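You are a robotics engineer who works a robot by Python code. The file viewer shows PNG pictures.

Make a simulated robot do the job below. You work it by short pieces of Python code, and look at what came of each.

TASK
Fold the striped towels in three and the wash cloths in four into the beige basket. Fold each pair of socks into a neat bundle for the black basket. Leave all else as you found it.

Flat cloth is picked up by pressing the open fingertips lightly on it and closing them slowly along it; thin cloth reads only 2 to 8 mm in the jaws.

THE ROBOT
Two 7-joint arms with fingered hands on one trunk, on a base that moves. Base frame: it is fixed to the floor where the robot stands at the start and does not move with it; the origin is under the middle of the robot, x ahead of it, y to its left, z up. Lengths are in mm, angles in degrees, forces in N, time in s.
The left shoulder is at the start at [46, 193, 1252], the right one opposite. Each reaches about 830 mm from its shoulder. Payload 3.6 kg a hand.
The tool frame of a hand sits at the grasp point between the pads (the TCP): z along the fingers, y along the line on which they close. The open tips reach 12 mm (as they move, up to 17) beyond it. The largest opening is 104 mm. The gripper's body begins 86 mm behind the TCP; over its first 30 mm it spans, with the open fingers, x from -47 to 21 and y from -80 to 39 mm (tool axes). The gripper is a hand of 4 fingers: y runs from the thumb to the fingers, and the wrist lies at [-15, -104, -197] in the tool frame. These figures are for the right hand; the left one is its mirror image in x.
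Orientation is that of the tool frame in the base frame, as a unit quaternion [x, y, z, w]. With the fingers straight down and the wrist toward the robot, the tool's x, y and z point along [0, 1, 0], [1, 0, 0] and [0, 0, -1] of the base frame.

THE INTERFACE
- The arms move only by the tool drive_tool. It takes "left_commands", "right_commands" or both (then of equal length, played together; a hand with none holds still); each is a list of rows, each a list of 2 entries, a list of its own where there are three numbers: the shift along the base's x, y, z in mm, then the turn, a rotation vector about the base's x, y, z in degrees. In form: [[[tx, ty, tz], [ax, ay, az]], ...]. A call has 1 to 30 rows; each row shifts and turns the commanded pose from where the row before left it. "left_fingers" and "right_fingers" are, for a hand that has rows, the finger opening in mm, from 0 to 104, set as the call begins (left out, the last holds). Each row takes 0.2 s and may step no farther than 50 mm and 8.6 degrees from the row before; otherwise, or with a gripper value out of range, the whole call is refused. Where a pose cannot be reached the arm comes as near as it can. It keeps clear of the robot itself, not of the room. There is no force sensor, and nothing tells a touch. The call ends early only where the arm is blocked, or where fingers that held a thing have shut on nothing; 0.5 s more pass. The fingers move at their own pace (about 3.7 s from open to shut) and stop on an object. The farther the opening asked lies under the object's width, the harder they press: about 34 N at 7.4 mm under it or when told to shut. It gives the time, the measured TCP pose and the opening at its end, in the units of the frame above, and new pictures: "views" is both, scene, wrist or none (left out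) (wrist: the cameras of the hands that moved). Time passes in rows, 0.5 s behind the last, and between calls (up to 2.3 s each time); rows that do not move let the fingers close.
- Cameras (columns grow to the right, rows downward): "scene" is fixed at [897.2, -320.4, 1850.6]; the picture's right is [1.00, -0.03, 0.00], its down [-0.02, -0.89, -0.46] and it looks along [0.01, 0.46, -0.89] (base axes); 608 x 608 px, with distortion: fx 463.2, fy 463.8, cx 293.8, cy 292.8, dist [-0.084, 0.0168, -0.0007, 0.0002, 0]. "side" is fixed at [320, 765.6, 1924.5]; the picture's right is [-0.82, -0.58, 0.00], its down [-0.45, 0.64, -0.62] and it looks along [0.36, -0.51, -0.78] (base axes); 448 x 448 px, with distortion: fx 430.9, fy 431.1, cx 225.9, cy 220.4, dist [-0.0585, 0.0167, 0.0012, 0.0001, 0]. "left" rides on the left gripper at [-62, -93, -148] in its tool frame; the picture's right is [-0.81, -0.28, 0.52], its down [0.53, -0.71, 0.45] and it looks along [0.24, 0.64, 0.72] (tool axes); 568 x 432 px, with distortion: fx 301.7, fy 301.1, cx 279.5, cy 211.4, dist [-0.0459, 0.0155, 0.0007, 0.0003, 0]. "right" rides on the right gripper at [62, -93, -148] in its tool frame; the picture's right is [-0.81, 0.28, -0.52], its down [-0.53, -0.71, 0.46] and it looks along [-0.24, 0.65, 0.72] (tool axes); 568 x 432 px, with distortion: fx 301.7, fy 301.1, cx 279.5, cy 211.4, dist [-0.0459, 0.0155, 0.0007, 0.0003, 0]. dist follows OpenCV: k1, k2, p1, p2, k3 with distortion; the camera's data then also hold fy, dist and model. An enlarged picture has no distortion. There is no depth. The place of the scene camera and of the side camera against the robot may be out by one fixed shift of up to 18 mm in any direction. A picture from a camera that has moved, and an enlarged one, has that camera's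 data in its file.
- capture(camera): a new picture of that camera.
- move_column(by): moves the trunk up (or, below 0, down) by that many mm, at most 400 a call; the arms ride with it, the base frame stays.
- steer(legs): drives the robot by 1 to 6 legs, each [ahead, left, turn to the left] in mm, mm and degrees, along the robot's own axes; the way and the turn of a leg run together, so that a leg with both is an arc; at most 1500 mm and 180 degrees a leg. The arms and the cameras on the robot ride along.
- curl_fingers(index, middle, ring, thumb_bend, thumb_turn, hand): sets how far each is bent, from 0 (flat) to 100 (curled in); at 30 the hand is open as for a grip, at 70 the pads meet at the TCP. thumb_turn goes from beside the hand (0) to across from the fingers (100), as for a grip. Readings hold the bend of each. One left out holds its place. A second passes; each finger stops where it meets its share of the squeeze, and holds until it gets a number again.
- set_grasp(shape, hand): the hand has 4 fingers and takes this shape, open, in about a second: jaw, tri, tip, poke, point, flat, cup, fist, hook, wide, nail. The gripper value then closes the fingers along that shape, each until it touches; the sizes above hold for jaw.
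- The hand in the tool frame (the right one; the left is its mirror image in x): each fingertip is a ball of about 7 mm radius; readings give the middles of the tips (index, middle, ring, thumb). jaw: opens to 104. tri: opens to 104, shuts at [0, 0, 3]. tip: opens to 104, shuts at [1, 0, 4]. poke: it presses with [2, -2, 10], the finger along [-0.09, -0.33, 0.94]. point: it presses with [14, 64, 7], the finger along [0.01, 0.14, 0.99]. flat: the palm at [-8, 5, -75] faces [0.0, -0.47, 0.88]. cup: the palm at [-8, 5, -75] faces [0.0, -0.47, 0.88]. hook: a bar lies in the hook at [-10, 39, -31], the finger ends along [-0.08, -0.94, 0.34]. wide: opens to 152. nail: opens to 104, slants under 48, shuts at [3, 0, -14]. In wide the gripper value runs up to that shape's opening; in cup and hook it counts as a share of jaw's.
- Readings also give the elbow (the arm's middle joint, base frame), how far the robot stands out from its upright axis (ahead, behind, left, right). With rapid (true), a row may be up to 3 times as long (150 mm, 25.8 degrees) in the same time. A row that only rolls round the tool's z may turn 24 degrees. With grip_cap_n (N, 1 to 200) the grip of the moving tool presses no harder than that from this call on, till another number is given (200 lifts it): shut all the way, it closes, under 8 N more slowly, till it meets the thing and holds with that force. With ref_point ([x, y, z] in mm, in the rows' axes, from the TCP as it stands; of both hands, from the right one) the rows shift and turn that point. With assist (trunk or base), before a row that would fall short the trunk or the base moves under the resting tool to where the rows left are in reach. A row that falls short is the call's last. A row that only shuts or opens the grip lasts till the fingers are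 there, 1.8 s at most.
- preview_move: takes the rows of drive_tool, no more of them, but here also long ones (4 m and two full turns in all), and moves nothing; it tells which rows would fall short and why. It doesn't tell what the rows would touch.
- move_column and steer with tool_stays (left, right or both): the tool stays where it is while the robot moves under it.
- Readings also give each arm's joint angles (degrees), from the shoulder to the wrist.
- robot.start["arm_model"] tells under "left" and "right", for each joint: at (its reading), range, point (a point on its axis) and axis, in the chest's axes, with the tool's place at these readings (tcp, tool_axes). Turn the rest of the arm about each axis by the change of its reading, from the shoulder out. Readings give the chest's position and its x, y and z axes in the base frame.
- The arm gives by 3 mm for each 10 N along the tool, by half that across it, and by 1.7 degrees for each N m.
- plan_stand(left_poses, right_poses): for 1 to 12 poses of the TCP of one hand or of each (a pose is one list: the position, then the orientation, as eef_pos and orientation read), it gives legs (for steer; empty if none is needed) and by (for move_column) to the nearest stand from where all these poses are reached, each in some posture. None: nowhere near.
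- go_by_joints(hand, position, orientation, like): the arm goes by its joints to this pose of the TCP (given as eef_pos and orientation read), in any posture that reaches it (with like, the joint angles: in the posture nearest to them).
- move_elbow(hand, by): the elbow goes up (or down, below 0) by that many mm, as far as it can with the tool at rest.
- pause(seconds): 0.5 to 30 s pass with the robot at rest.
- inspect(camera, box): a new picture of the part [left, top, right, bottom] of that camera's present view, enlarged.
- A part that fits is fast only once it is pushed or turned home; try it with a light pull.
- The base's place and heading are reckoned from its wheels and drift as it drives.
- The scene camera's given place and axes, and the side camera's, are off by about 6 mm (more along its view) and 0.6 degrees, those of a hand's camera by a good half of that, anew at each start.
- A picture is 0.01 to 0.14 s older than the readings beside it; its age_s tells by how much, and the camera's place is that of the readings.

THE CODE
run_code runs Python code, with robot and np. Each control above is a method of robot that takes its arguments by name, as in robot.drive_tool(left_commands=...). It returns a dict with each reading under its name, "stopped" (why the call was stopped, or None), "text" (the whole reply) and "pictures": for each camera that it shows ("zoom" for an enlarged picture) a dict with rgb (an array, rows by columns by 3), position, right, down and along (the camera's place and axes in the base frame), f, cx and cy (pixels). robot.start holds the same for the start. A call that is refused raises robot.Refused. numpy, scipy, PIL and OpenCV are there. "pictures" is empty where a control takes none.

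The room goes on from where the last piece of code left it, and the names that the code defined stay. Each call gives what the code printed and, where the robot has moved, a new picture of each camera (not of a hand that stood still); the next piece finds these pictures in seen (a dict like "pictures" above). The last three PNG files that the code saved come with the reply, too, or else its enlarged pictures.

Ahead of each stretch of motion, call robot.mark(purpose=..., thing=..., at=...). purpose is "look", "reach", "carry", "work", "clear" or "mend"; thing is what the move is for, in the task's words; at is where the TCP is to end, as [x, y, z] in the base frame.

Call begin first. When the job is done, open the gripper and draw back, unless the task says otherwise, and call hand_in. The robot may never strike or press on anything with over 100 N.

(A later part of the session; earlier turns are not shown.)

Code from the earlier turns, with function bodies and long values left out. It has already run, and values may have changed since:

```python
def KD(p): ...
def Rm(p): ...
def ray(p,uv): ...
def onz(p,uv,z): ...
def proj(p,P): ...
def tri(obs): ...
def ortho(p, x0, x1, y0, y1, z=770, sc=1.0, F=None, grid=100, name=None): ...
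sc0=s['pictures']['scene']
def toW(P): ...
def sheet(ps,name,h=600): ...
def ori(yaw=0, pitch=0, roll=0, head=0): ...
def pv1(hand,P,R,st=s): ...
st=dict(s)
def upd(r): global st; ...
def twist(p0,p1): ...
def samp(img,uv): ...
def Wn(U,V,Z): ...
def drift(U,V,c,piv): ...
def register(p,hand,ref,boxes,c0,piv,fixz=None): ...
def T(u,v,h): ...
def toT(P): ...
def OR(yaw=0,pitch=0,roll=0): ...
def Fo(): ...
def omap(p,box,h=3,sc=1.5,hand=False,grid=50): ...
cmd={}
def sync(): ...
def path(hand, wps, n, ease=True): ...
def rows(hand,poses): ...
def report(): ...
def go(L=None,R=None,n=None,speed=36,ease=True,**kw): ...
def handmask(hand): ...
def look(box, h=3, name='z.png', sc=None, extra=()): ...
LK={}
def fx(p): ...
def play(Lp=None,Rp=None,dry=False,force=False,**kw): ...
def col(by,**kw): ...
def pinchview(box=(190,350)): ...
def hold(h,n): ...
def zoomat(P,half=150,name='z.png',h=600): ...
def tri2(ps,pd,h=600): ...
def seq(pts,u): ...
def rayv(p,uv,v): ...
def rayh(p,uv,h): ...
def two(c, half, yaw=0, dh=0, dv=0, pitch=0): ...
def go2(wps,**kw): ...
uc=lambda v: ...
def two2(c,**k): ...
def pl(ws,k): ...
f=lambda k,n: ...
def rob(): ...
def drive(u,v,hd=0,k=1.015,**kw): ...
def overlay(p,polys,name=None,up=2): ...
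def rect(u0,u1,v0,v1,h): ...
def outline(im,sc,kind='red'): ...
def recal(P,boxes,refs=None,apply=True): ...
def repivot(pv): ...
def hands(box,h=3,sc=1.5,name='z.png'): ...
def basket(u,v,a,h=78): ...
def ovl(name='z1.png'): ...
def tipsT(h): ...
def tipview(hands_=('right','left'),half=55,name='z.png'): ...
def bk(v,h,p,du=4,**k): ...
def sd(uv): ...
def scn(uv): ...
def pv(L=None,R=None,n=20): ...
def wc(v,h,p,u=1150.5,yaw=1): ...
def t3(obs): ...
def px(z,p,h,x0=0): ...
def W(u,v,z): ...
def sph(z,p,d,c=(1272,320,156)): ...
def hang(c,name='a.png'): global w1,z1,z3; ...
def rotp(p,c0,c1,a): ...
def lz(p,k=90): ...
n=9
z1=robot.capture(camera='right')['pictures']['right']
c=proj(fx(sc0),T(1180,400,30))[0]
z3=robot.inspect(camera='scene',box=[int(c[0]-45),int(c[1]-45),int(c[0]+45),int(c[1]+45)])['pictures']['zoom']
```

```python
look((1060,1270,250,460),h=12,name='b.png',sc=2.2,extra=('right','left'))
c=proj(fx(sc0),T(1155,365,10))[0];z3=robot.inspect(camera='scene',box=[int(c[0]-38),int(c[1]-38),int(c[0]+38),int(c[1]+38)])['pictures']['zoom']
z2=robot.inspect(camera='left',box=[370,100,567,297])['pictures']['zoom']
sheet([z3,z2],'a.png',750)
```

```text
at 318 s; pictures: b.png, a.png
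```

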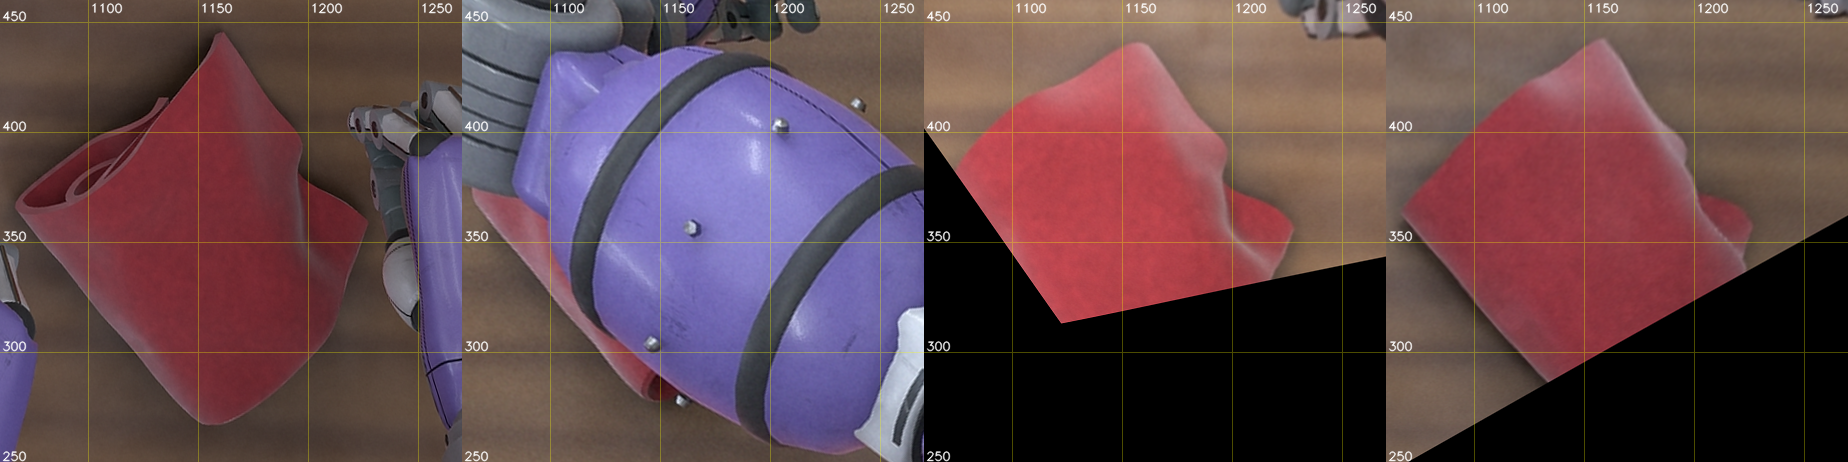

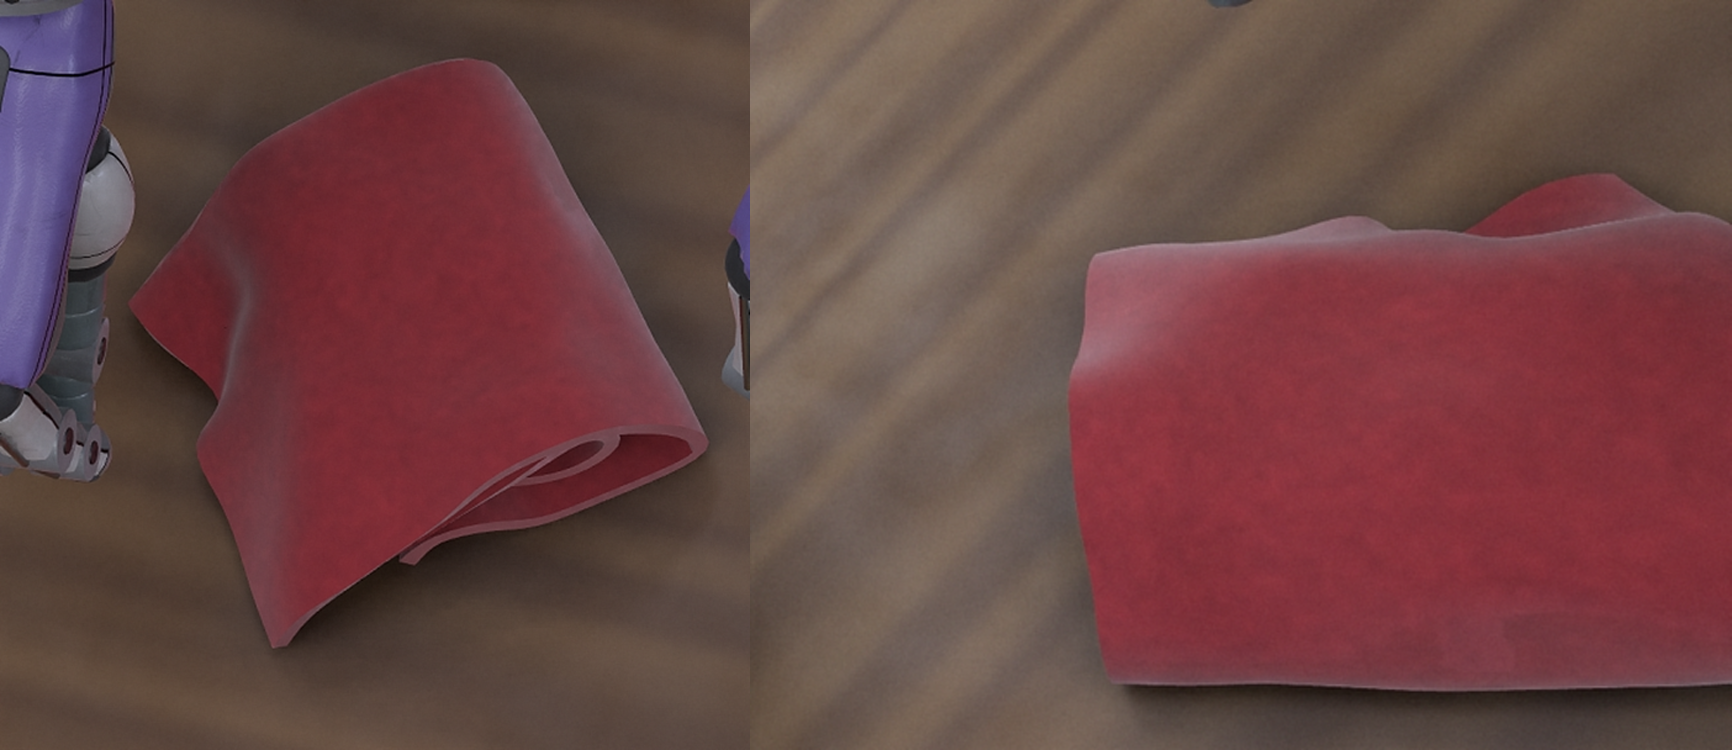

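```python
robot.mark(purpose="mend",thing="red wash cloth",at=list(map(float,T(1130,352,25))))
go([(1075,368,115,-20,0,0),(1126,353,70,-20,0,0),(1130,352,26,-20,0,0)],[(1320,365,90,28,20,0),(1360,285,50,55,45,0),(1362,268,22,65,55,0)],lf=0,rf=40)
look((1040,1340,230,470),h=12,name='b.png',sc=2.2)
```

```text
left T [1131.2  351.3   27.5] err [ 1.2 -0.7  1.5] rot [-0.1  0.1 -0. ] w 0.0 tips h [20.5, 13.6, 21.2, 23.5]
right T [1361.   268.6   21.7] err [-1.   0.6 -0.3] rot [-0.1 -0.  -0.1] w 38.0 tips h [34.9, 34.6, 37.3, -10.5]
at 322 s; pictures: scene, right, left, side, b.png
```

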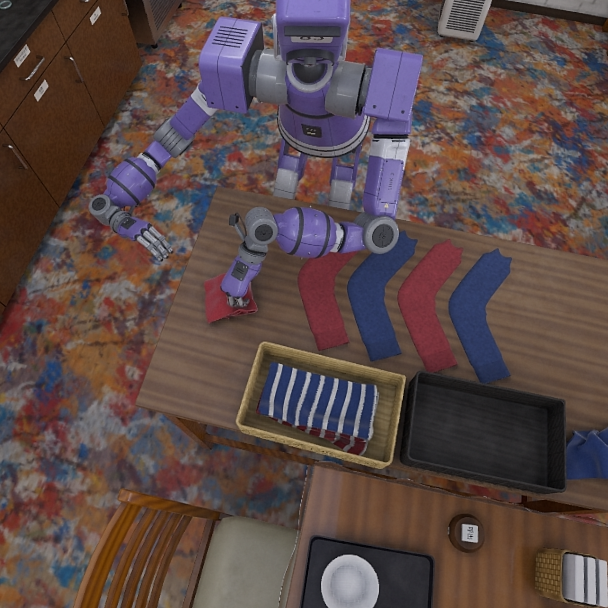

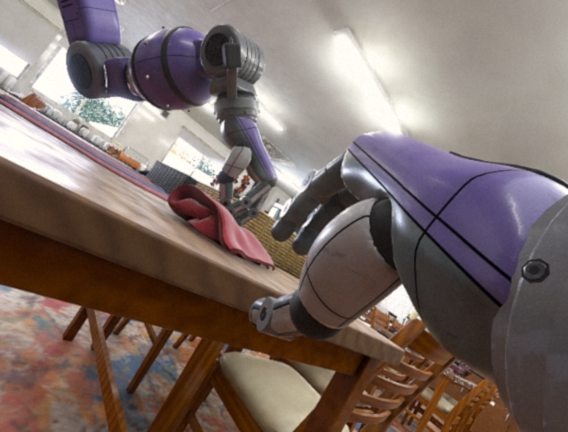

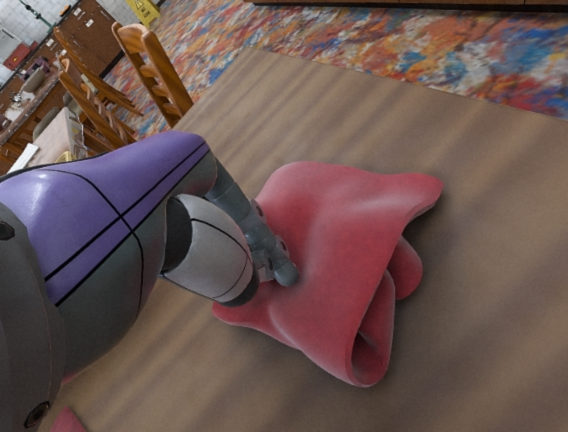

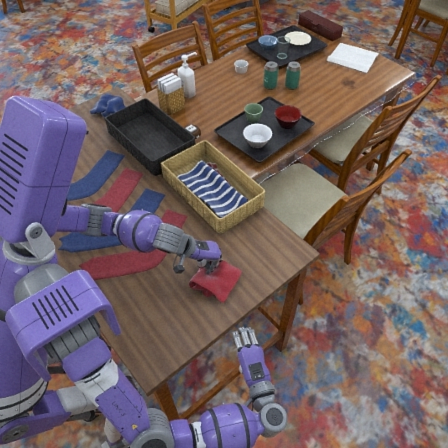

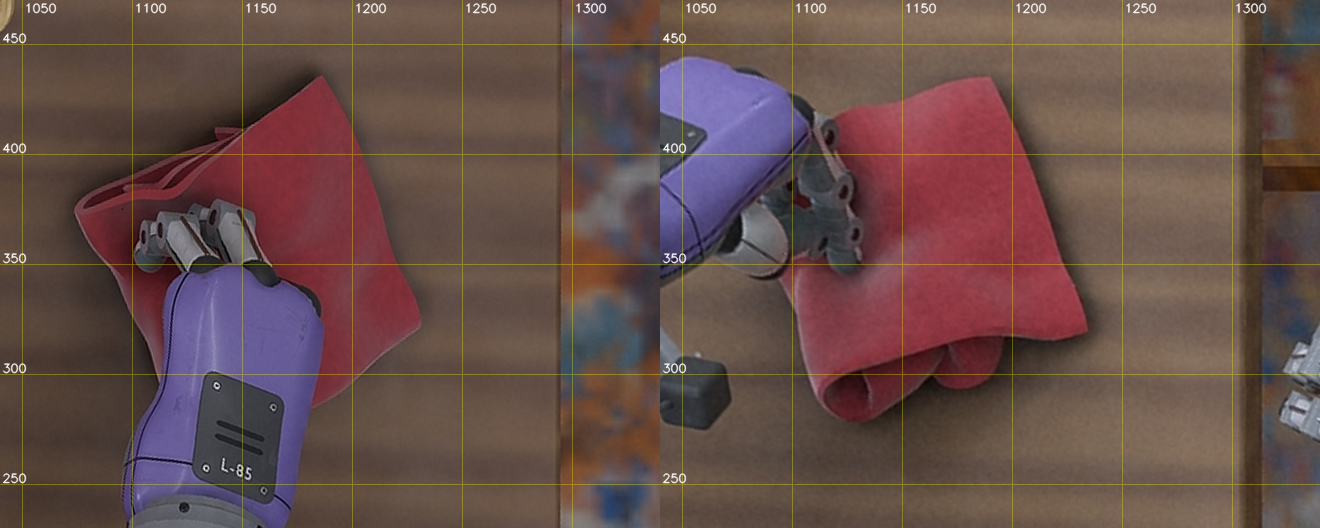

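```python
robot.mark(purpose="mend",thing="red wash cloth",at=list(map(float,T(1249,332,26))))
go([(1249,332,25.5,-42,0,0)],None,n=8)
look((1140,1400,200,440),h=8,name='b.png',sc=2.4)
z1=robot.inspect(camera='right',box=[130,160,370,380])['pictures']['zoom'];sheet([z1],'a.png',700)
```

```text
left T [1248.6  331.9   27.4] err [-0.4 -0.1  1.9] rot [-0.6  0.2  0.3] w 0.0 tips h [21.3, 13.7, 21.3, 23.1]
right T [1360.5  268.6   21.8] err [-1.5  0.6 -0.2] rot [ 0.1  0.  -0.1] w 38.0 tips h [35.0, 34.6, 37.2, -10.4]
at 325 s; pictures: scene, left, side, b.png, a.png
```

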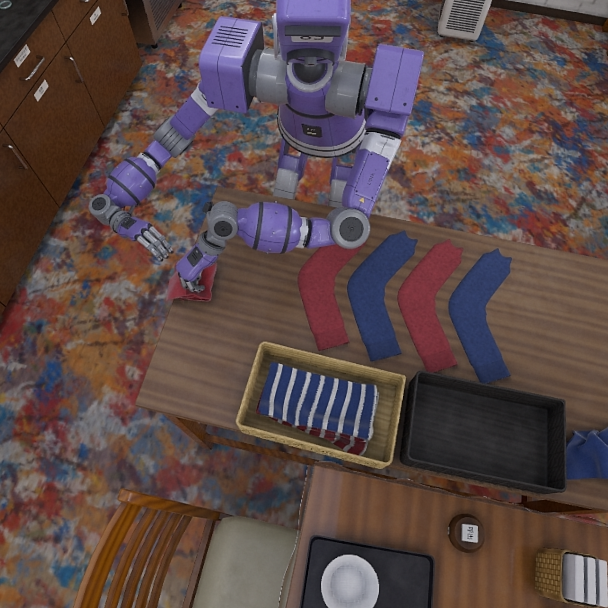

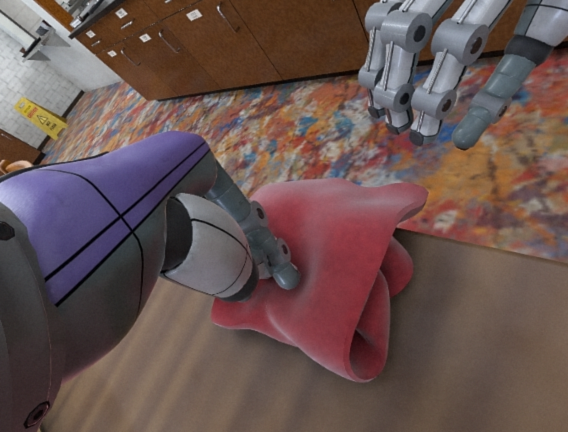

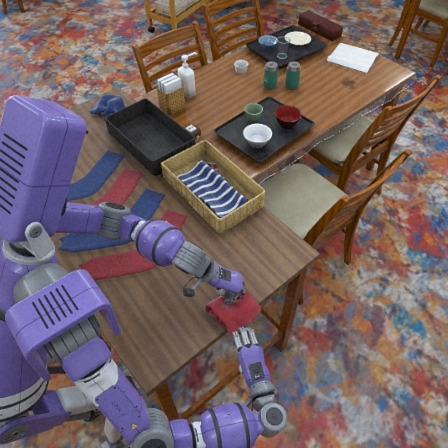

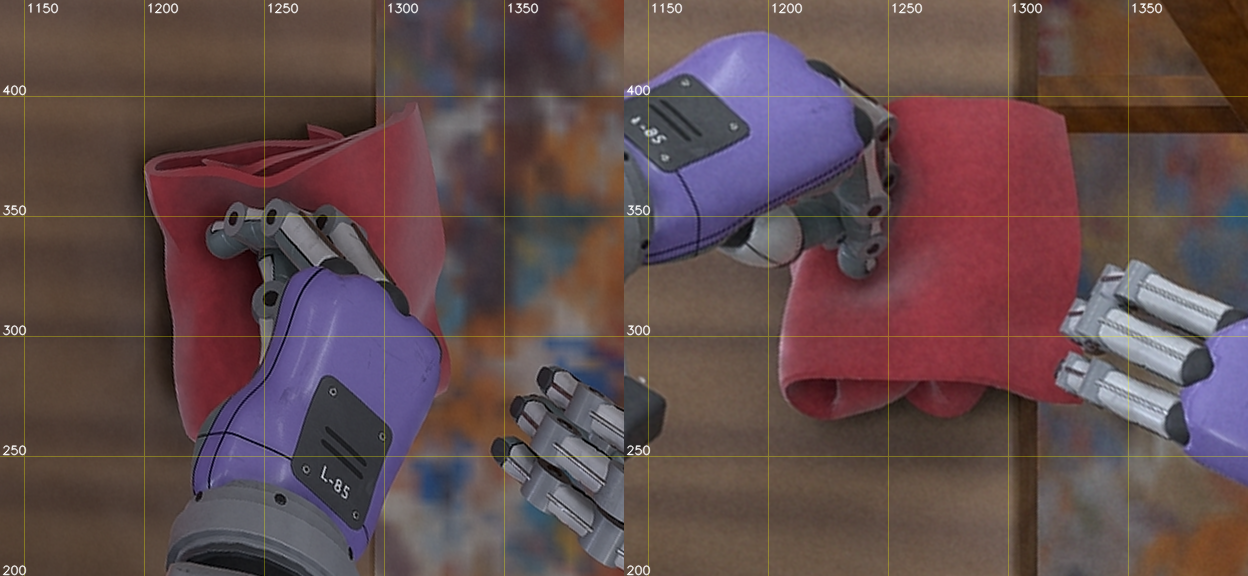

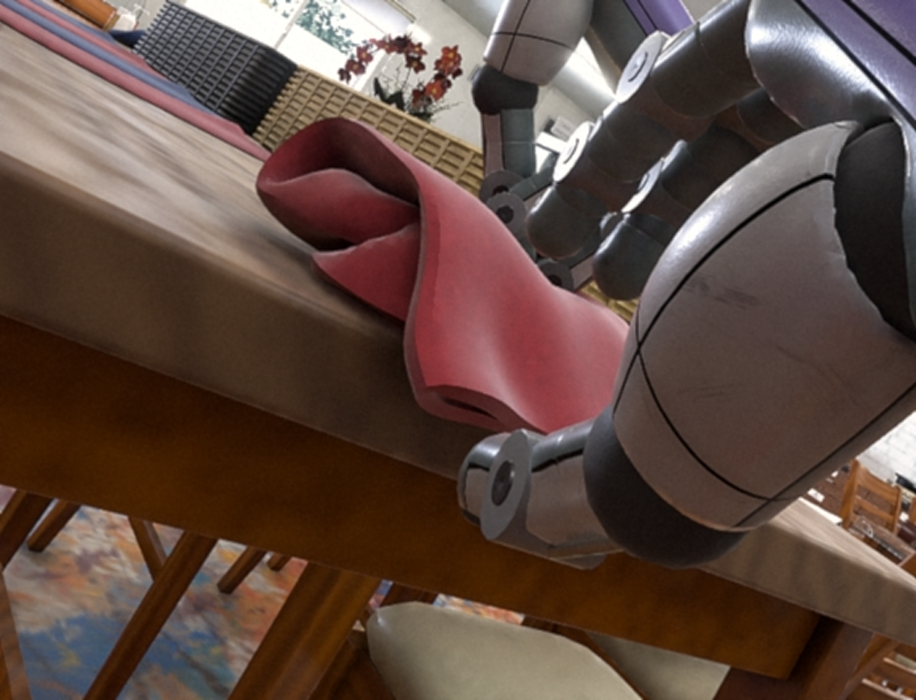

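```python
zs=LK['side'];cs=proj(fx(zs),T(1331,272,8))[0]
for p in ((422,395),(440,418),(540,432)):
    o,d=ray(z1,px(z1,p,700));a=toT(o);b=toT(o+d*100)-a
    print(p,[(a+b*(u-a[0])/b[0]).round(0) for u in (1325,1331,1337)])
zoomat((1320,300,0),half=70,name='a.png',h=600)
```

```text
(422, 395) [array([1325.,  277.,   -4.]), array([1331.,  272.,   -3.]), array([1337.,  267.,   -2.])]
(440, 418) [array([1325.,  285.,   -7.]), array([1331.,  280.,   -6.]), array([1337.,  275.,   -5.])]
(540, 432) [array([1325.,  316.,   -1.]), array([1331.,  310.,    0.]), array([1337.,  303.,    1.])]
at 327 s; pictures: a.png
```

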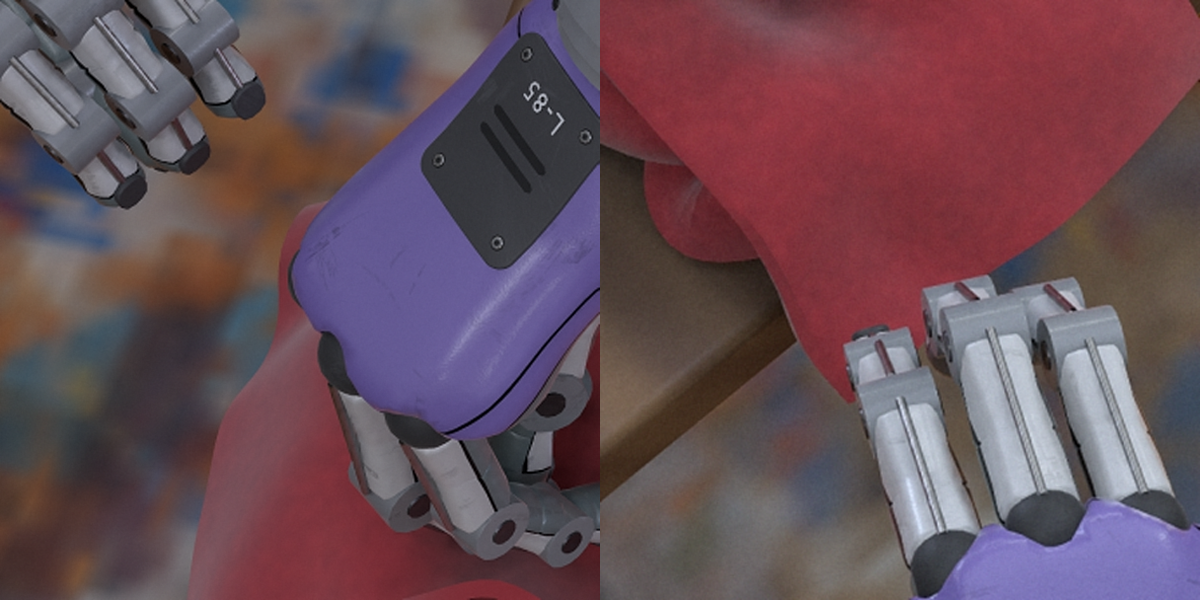

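```python
robot.mark(purpose="mend",thing="red wash cloth",at=list(map(float,T(1319,300,-1))))
go([(1257,332,25.5,-42,0,0)],[(1342,290,-2,69,55,0),(1319.5,299,-2,70,55,0)],n=5)
play(None,[(T(1319.5,299,-2+4*f(k,6)),OR(70,55,0)) for k in range(1,8)],rf=0)
z1=robot.inspect(camera='right',box=[130,160,370,380])['pictures']['zoom']
z2=robot.inspect(camera='left',box=[280,110,500,330])['pictures']['zoom'];sheet([z1,z2],'a.png',650);print(st['right_fingertips'])
```

```text
left T [1256.2  332.2   27.3] err [-0.8  0.2  1.8] rot [-0.6  0.1  0.3] w 0.0 tips h [21.2, 13.1, 21.2, 24.1]
right T [1318.8  299.4   -1.6] err [-0.7  0.4  0.4] rot [-0.2 -0.  -0.2] w 38.0 tips h [11.1, 11.3, 14.0, -33.8]
left T [1256.4  332.1   27.5] err [-0.6  0.1  2. ] rot [-0.5  0.3  0.3] w 0.0 tips h [21.4, 13.2, 21.3, 24.5]
right T [1318.8  299.6    2.4] err [-0.7  0.6  0.4] rot [-0.2 -0.2 -0.1] w 0.0 tips h [3.1, -2.9, -2.0, -2.6]
[[5.2, 12.0, 3.7], [-10.8, 4.5, 3.5], [-28.3, 2.9, -0.3], [2.5, 2.8, 0.5]]
at 332 s; pictures: scene, right, left, side, a.png
```

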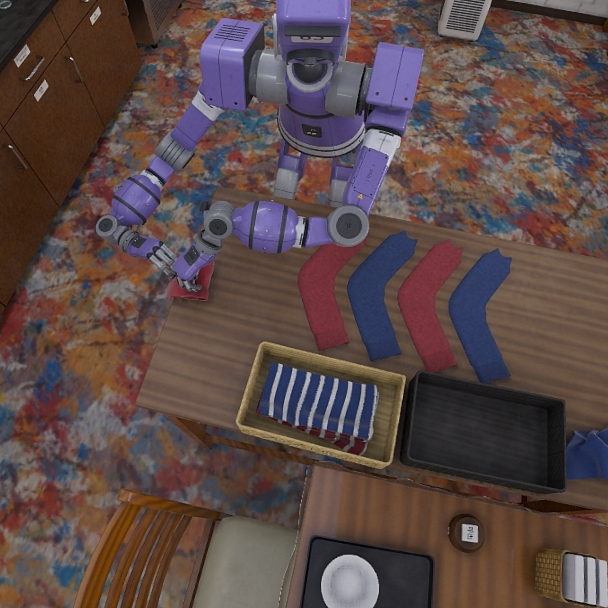

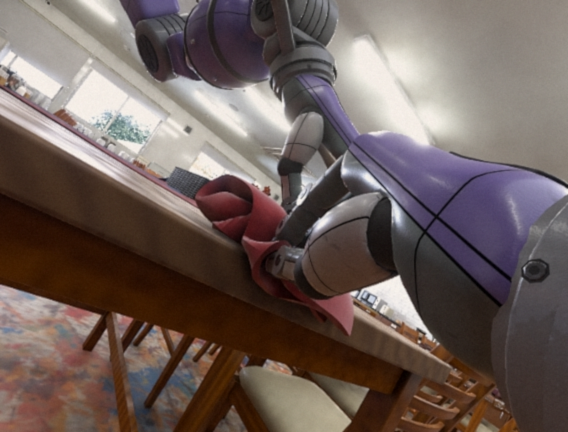

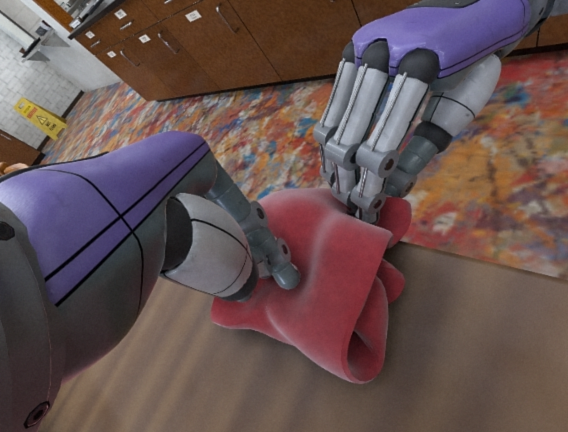

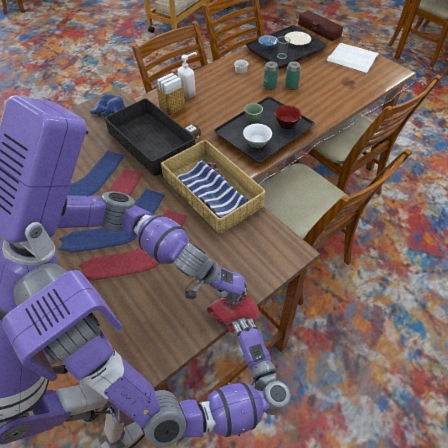

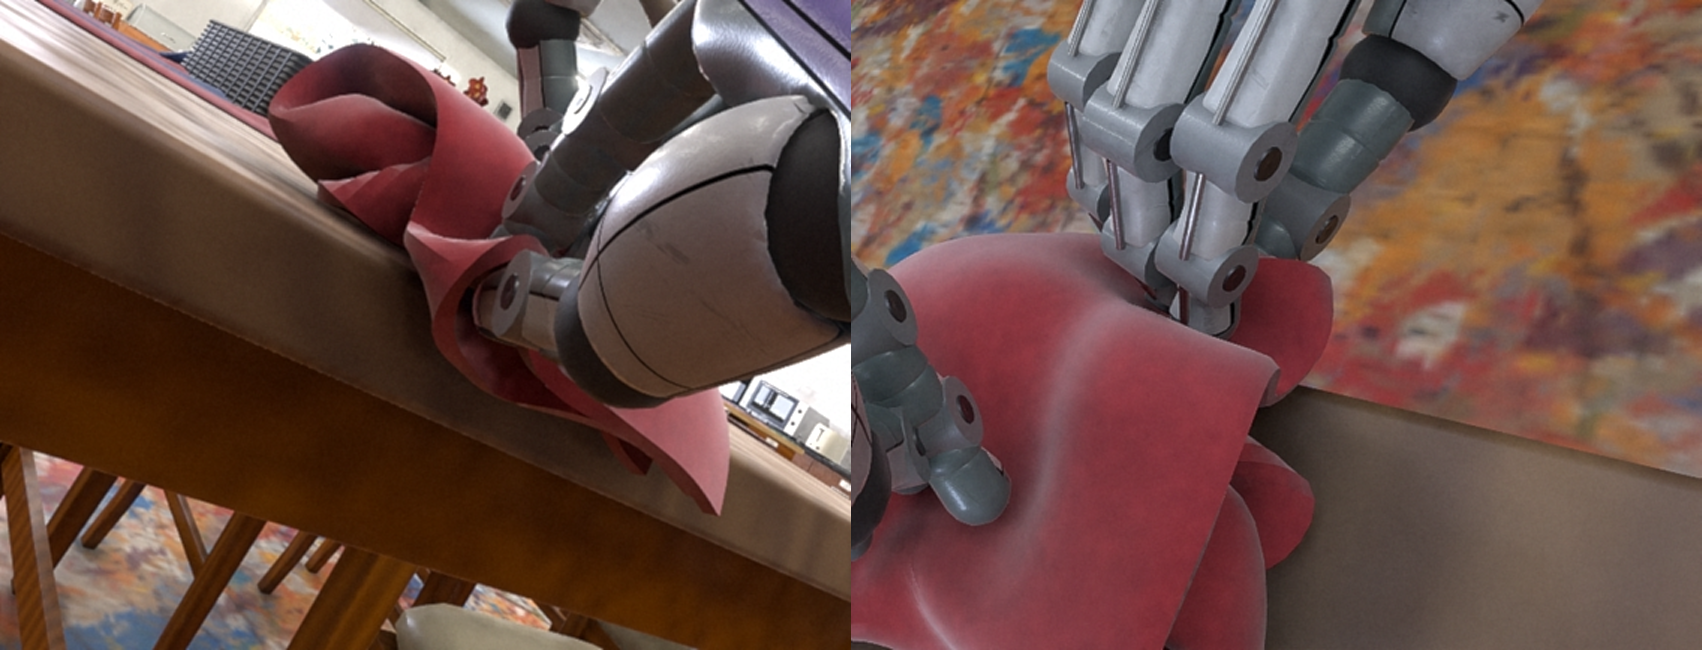

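```python
robot.mark(purpose="mend",thing="red wash cloth",at=list(map(float,T(1225,350,285))))
Lp=path('left',[(1250,333,60,-42,0,0),(1180,350,105,-36,0,0),(1040,370,130,-25,0,0)],10)
Rp=hold('right',3)+path('right',[(1312,302,45,70,46,0),(1270,318,140,72,26,0),(1228,350,290,72,4,0)],14)
play(Lp+[Lp[-1]]*(len(Rp)-len(Lp)),Rp)
zoomat((1225,350,160),half=170,name='a.png',h=750)
print(st['right_fingertips'])
```

```text
left T [1039.9  369.6  129.8] err [-0.1 -0.4 -0.2] rot [-0.1  0.1 -0. ] w 0.0 tips h [120.1, 116.7, 122.7, 124.4]
right T [1226.8  350.7  290.3] err [-1.2  0.7  0.3] rot [-0.2 -0.1 -0.1] w 0.0 tips h [279.7, 281.8, 284.2, 283.0]
[[5.8, 13.6, 4.6], [-11.2, 0.0, 1.5], [-27.9, 1.9, -0.7], [4.6, 4.9, 0.7]]
at 336 s; pictures: scene, right, left, side, a.png
```

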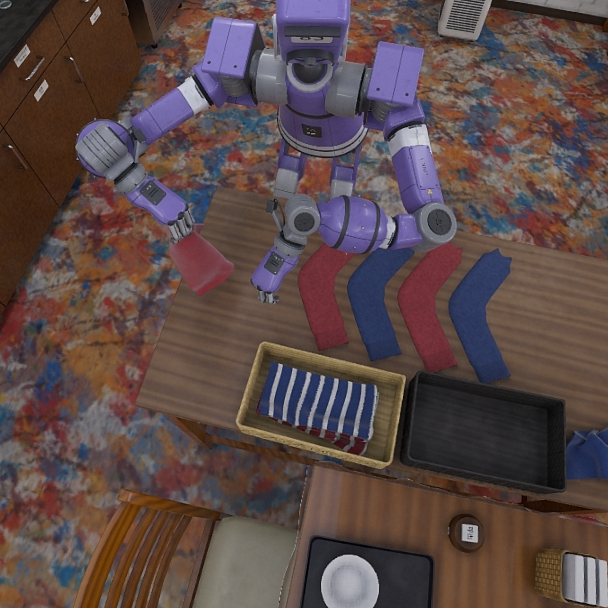

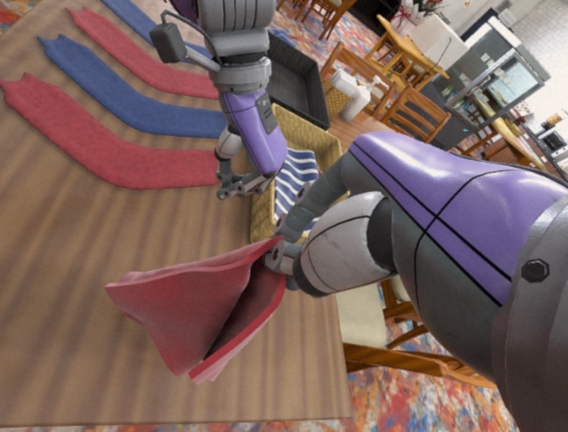

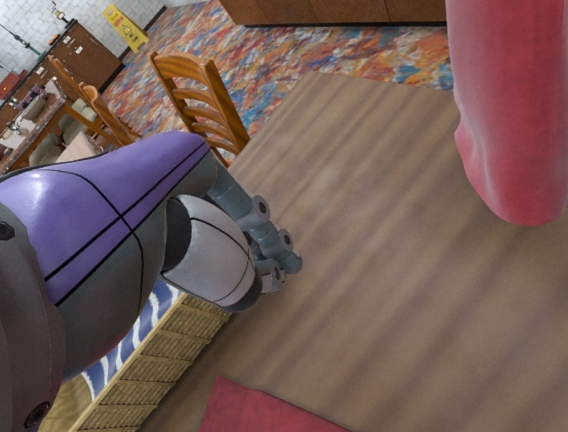

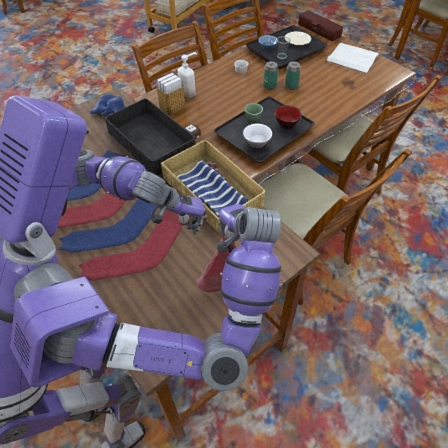

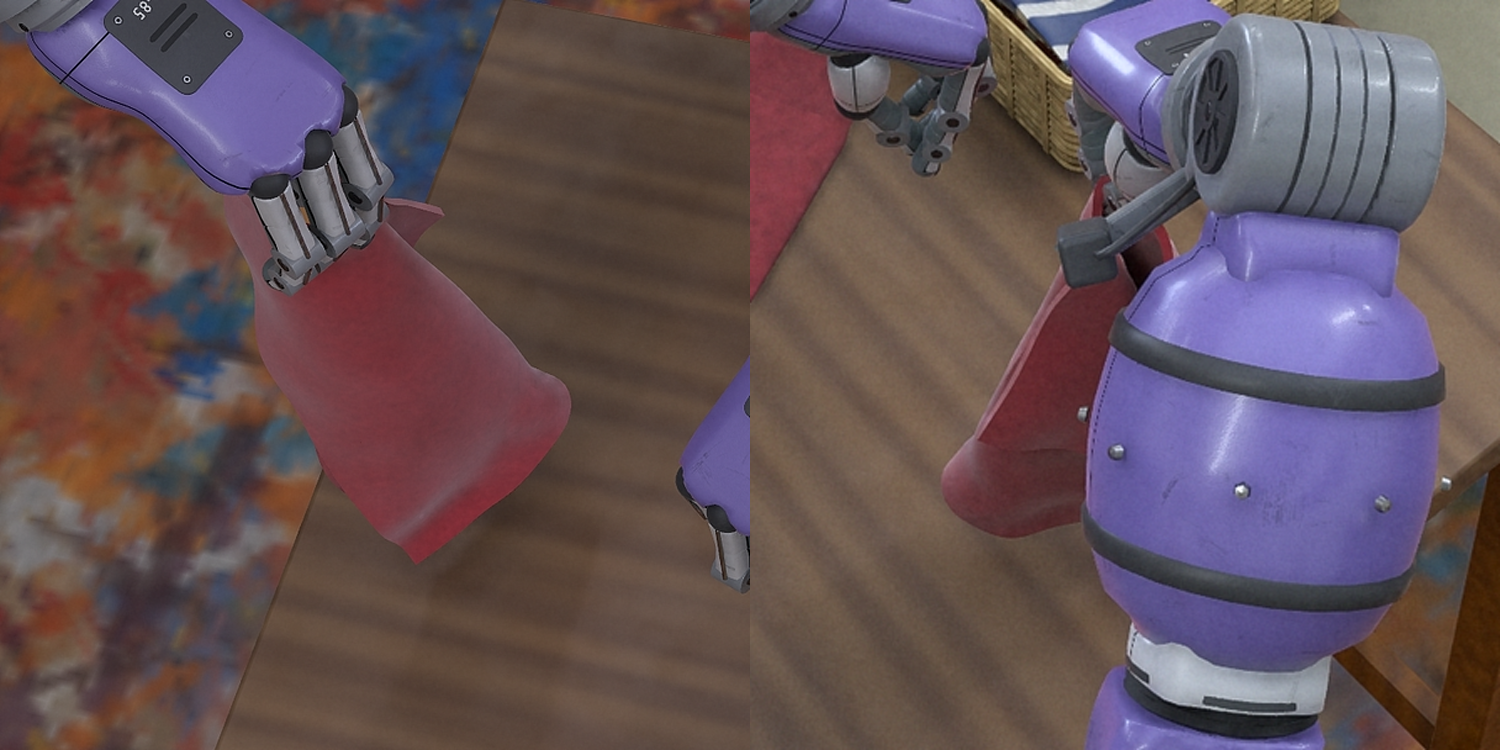

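```python
wp=[(1195,305,290,8,-4,0),(1180,325,258,0,-6,0),(1178,395,215,0,-8,0),(1178,480,125,0,-10,0),(1178,550,48,0,-12,0),(1178,575,26,0,-12,0)]
robot.mark(purpose="mend",thing="red wash cloth",at=list(map(float,T(1178,575,26))))
go(None,wp,speed=42)
look((1060,1310,280,630),h=8,name='b.png',sc=1.7,extra=('right','left'))
```

```text
left T [1039.8  369.7  129.8] err [-0.2 -0.3 -0.2] rot [-0.1  0.1 -0. ] w 0.0 tips h [118.4, 117.8, 122.7, 122.4]
right T [1176.8  575.1   25.9] err [-1.2  0.1 -0.1] rot [-0.  -0.   0.1] w 0.0 tips h [11.6, 23.3, 19.2, 19.2]
at 342 s; pictures: scene, right, side, b.png
```

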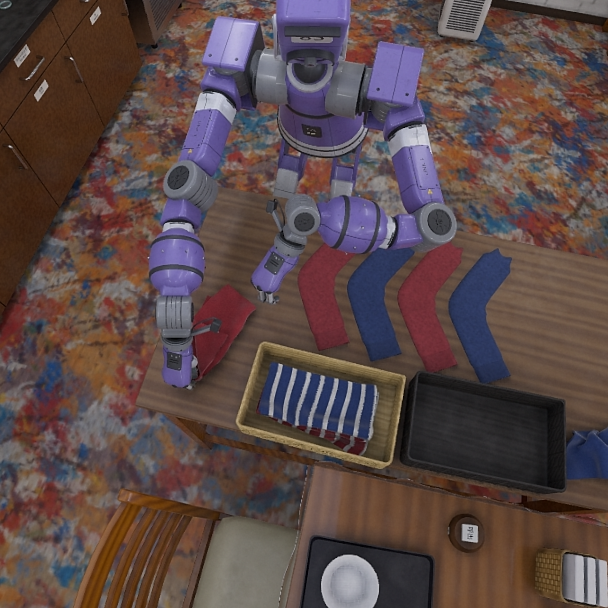

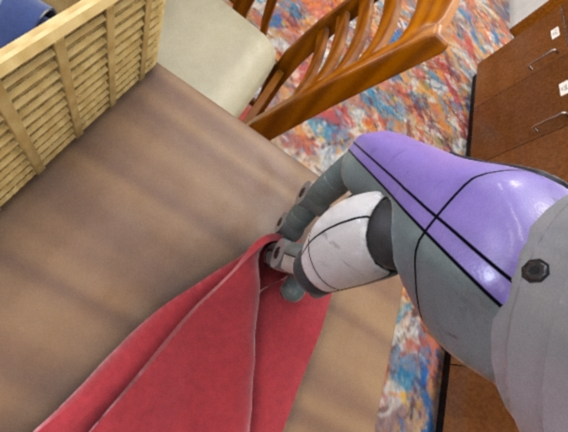

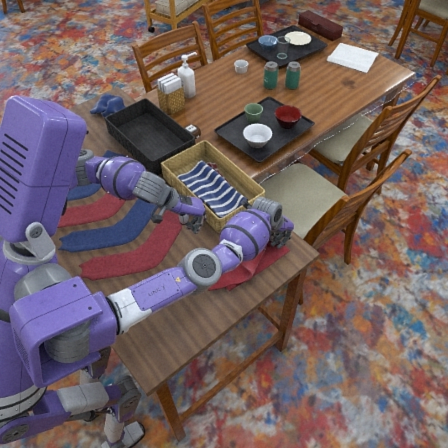

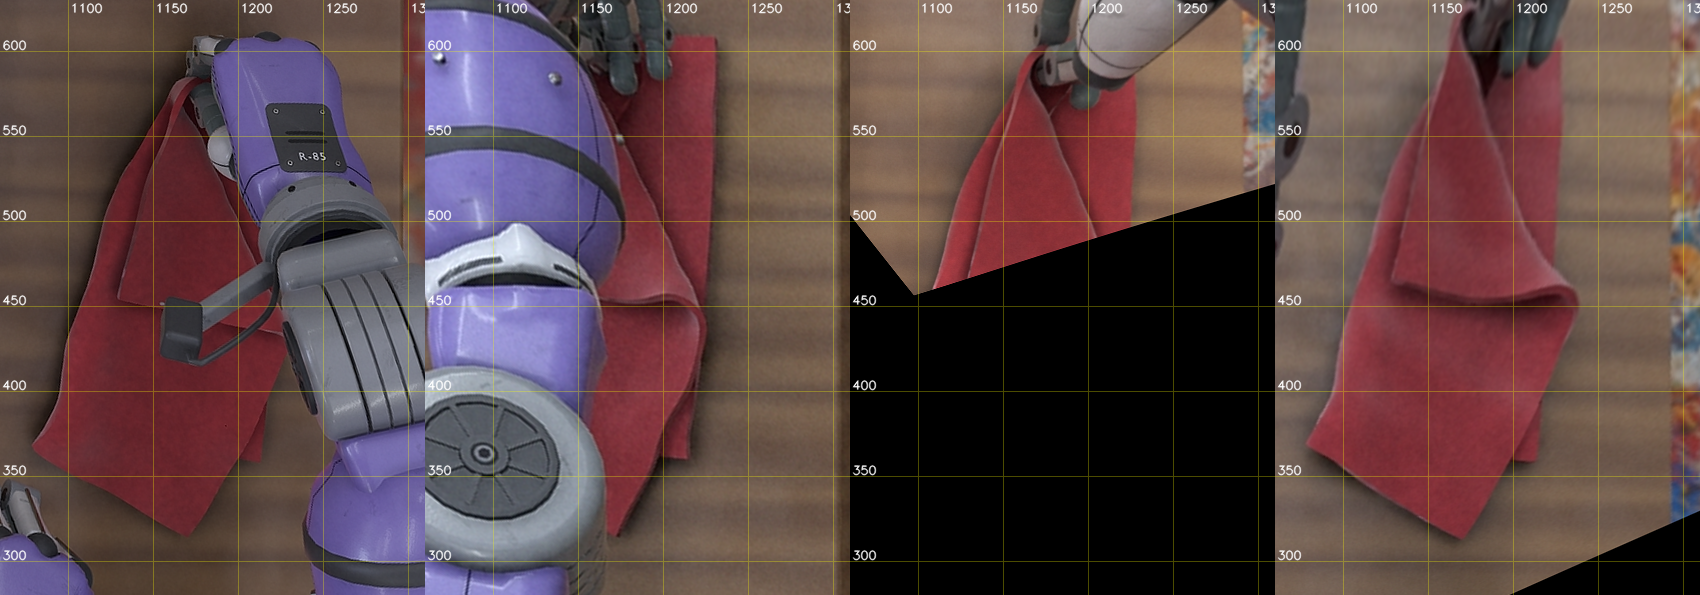

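```python
robot.mark(purpose="mend",thing="red wash cloth",at=list(map(float,T(1190,490,80))))
Rp=[(T(1178,577+dv,h),OR(0,-12,0)) for dv,h in ((0,26),(1,26),(3,27),(6,30),(8,37),(8,48))]
c0=cmd['right'];cmd['right']=Rp[-1];Rp+=path('right',[(1190,560,80,20,-6,0),(1215,490,85,75,0,0)],12);cmd['right']=c0
Lp=hold('left',6)+path('left',[(1110,325,90,5,0,0)],12)
play(Lp,Rp,lf=41,rf=41)
look((1040,1300,280,640),h=8,name='b.png',sc=1.7,extra=('right','left'))
zoomat((1160,470,10),half=170,name='a.png',h=750)
```

```text
Traceback (most recent call last):
  File "code141", line 5, in <module>
    play(Lp,Rp,lf=41,rf=41)
    ~~~~^^^^^^^^^^^^^^^^^^^
  File "code29", line 10, in play
    if 'every row' not in t: raise RuntimeError('not in reach: '+' | '.join(l for l in t.split('\n') if 'fingertips' not in l))
                             ^^^^^^^^^^^^^^^^^^^^^^^^^^^^^^^^^^^^^^^^^^^^^^^^^^^^^^^^^^^^^^^^^^^^^^^^^^^^^^^^^^^^^^^^^^^^^^^^^^
RuntimeError: not in reach: right hand would fall short: row 4 (row 4: the arm is stretched; short by 5.0 mm and 0.0 degrees; another posture of the arm reaches the last pose; with assist the robot looks for a place from which the rows are in reach)
at 342 s; pictures: scene, side
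```

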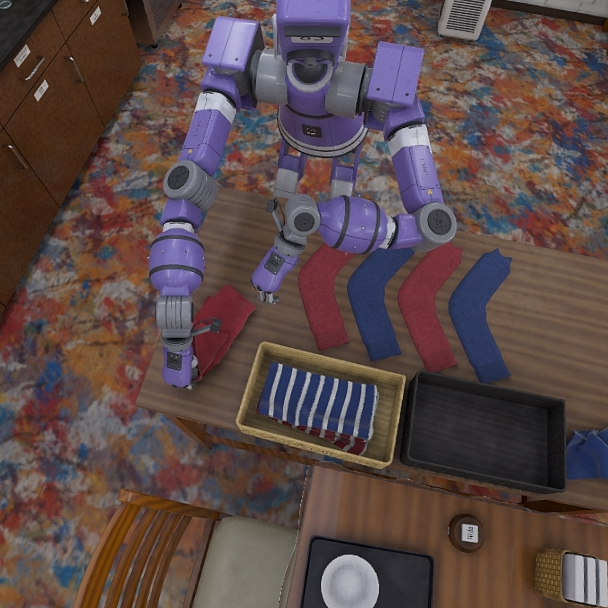

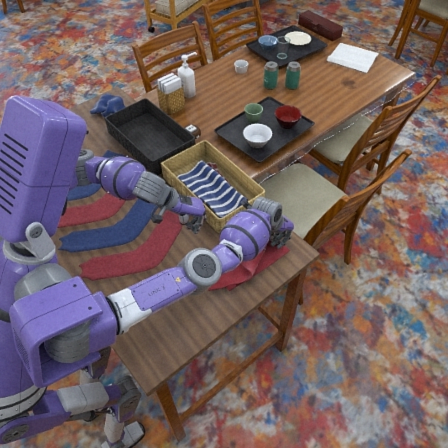

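```python
Rp=[(T(1178,575,h),OR(0,p,0)) for h,p in ((26,-12),(26,-12),(27,-11),(30,-10),(37,-8),(48,-6))]
c0=cmd['right'];cmd['right']=Rp[-1];Rp+=path('right',[(1190,545,80,20,-2,0),(1215,465,85,75,0,0)],12);cmd['right']=c0
Lp=hold('left',6)+path('left',[(1110,325,90,5,0,0)],12)
play(Lp,Rp,lf=41,rf=41)
look((1040,1300,280,640),h=8,name='b.png',sc=1.7,extra=('right','left'))
zoomat((1160,470,10),half=170,name='a.png',h=750)
```

```text
left T [1109.9  324.7   89.7] err [-0.1 -0.3 -0.3] rot [-0.  -0.1  0.1] w 39.1 tips h [78.6, 78.6, 82.8, 79.3]
right T [1213.7  466.1   85.3] err [-1.3  1.1  0.3] rot [-0.3 -0.   0.1] w 40.3 tips h [74.1, 74.2, 78.5, 74.5]
at 347 s; pictures: scene, right, left, side, b.png, a.png
```

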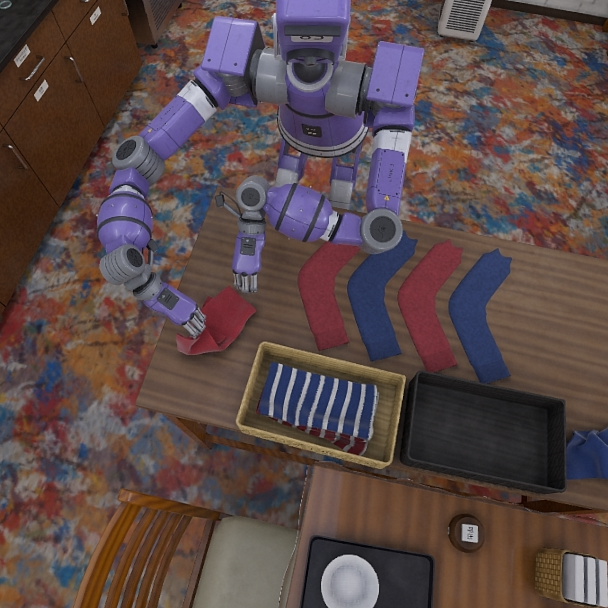

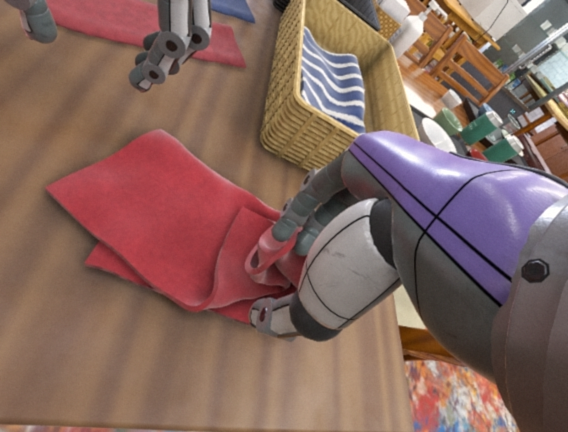

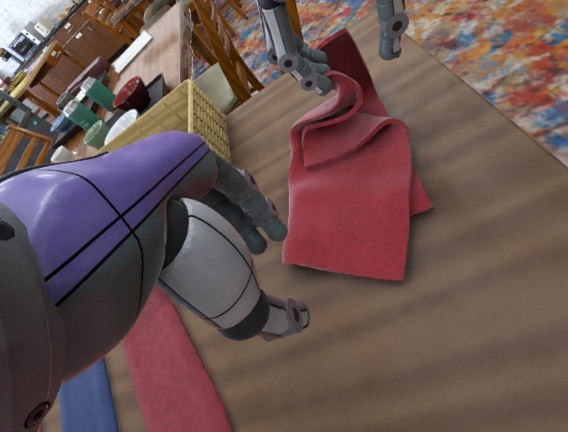

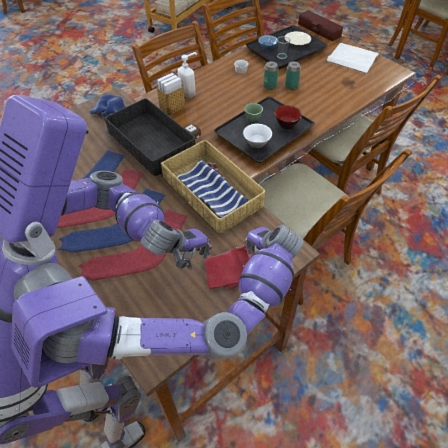

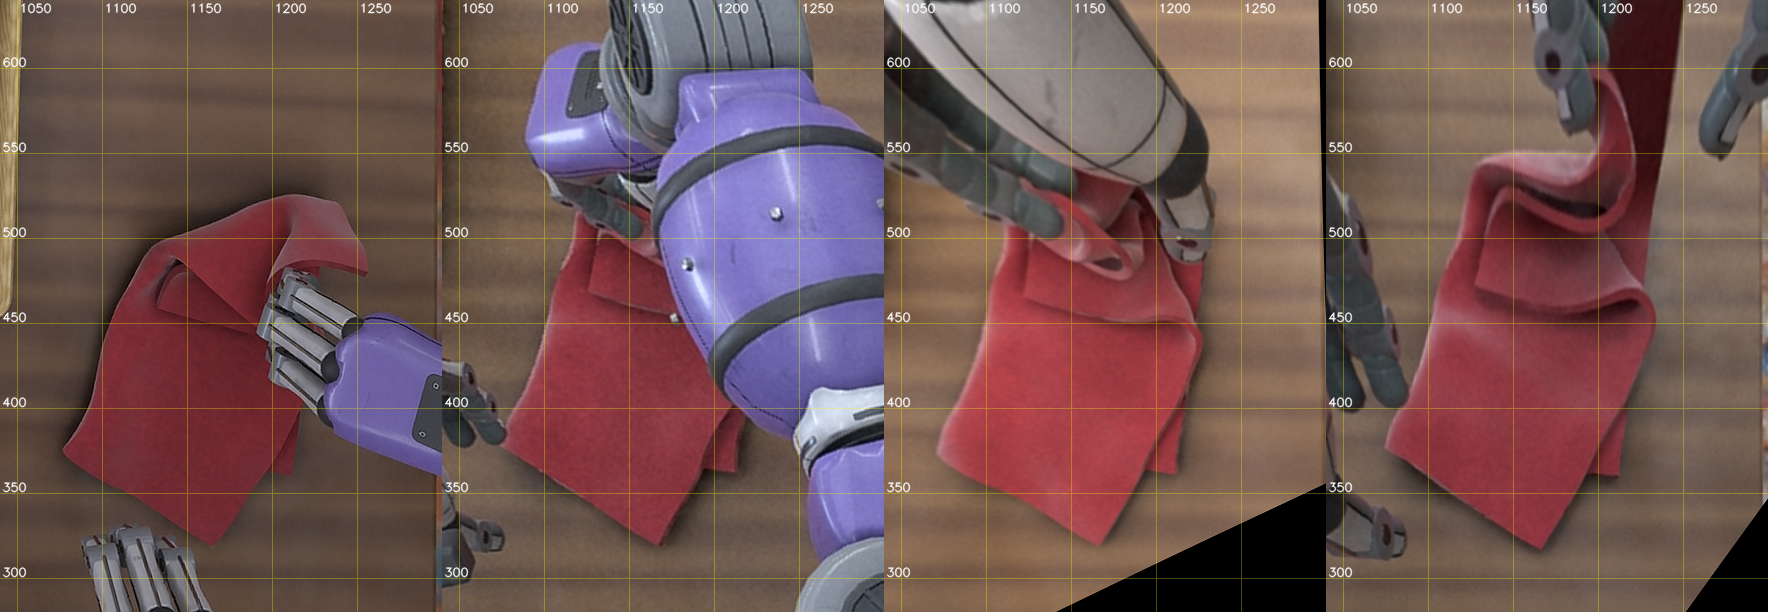

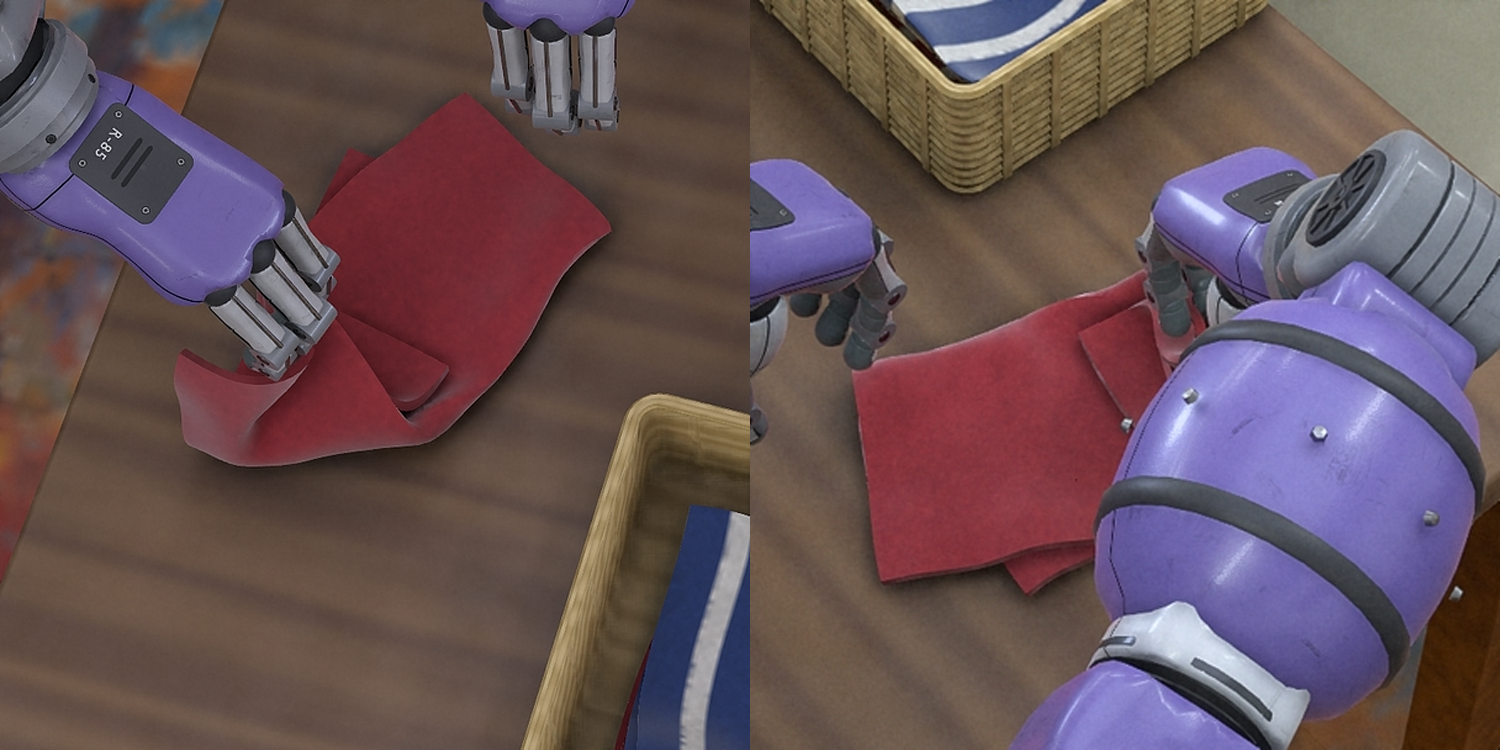

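```python
z2=robot.inspect(camera='left',box=[265,10,415,160])['pictures']['zoom']
z1=robot.inspect(camera='right',box=[200,170,370,340])['pictures']['zoom']
sheet([z2,z1],'a.png',750);print(st['right_fingertips'],np.round(tipsT('right')))
c=proj(fx(sc0),T(1200,490,60))[0];z3=robot.inspect(camera='scene',box=[int(c[0]-28),int(c[1]-28),int(c[0]+28),int(c[1]+28)])['pictures']['zoom'];sheet([z3],'b.png',750)
```

```text
[[6.4, 28.0, 4.2], [-10.6, 27.0, 4.2], [-28.2, 27.2, 0.0], [0.2, -28.0, 3.7]] [[1185.  467.   81.]
 [1190.  483.   81.]
 [1195.  500.   85.]
 [1241.  459.   82.]]
at 347 s; pictures: a.png, b.png
```

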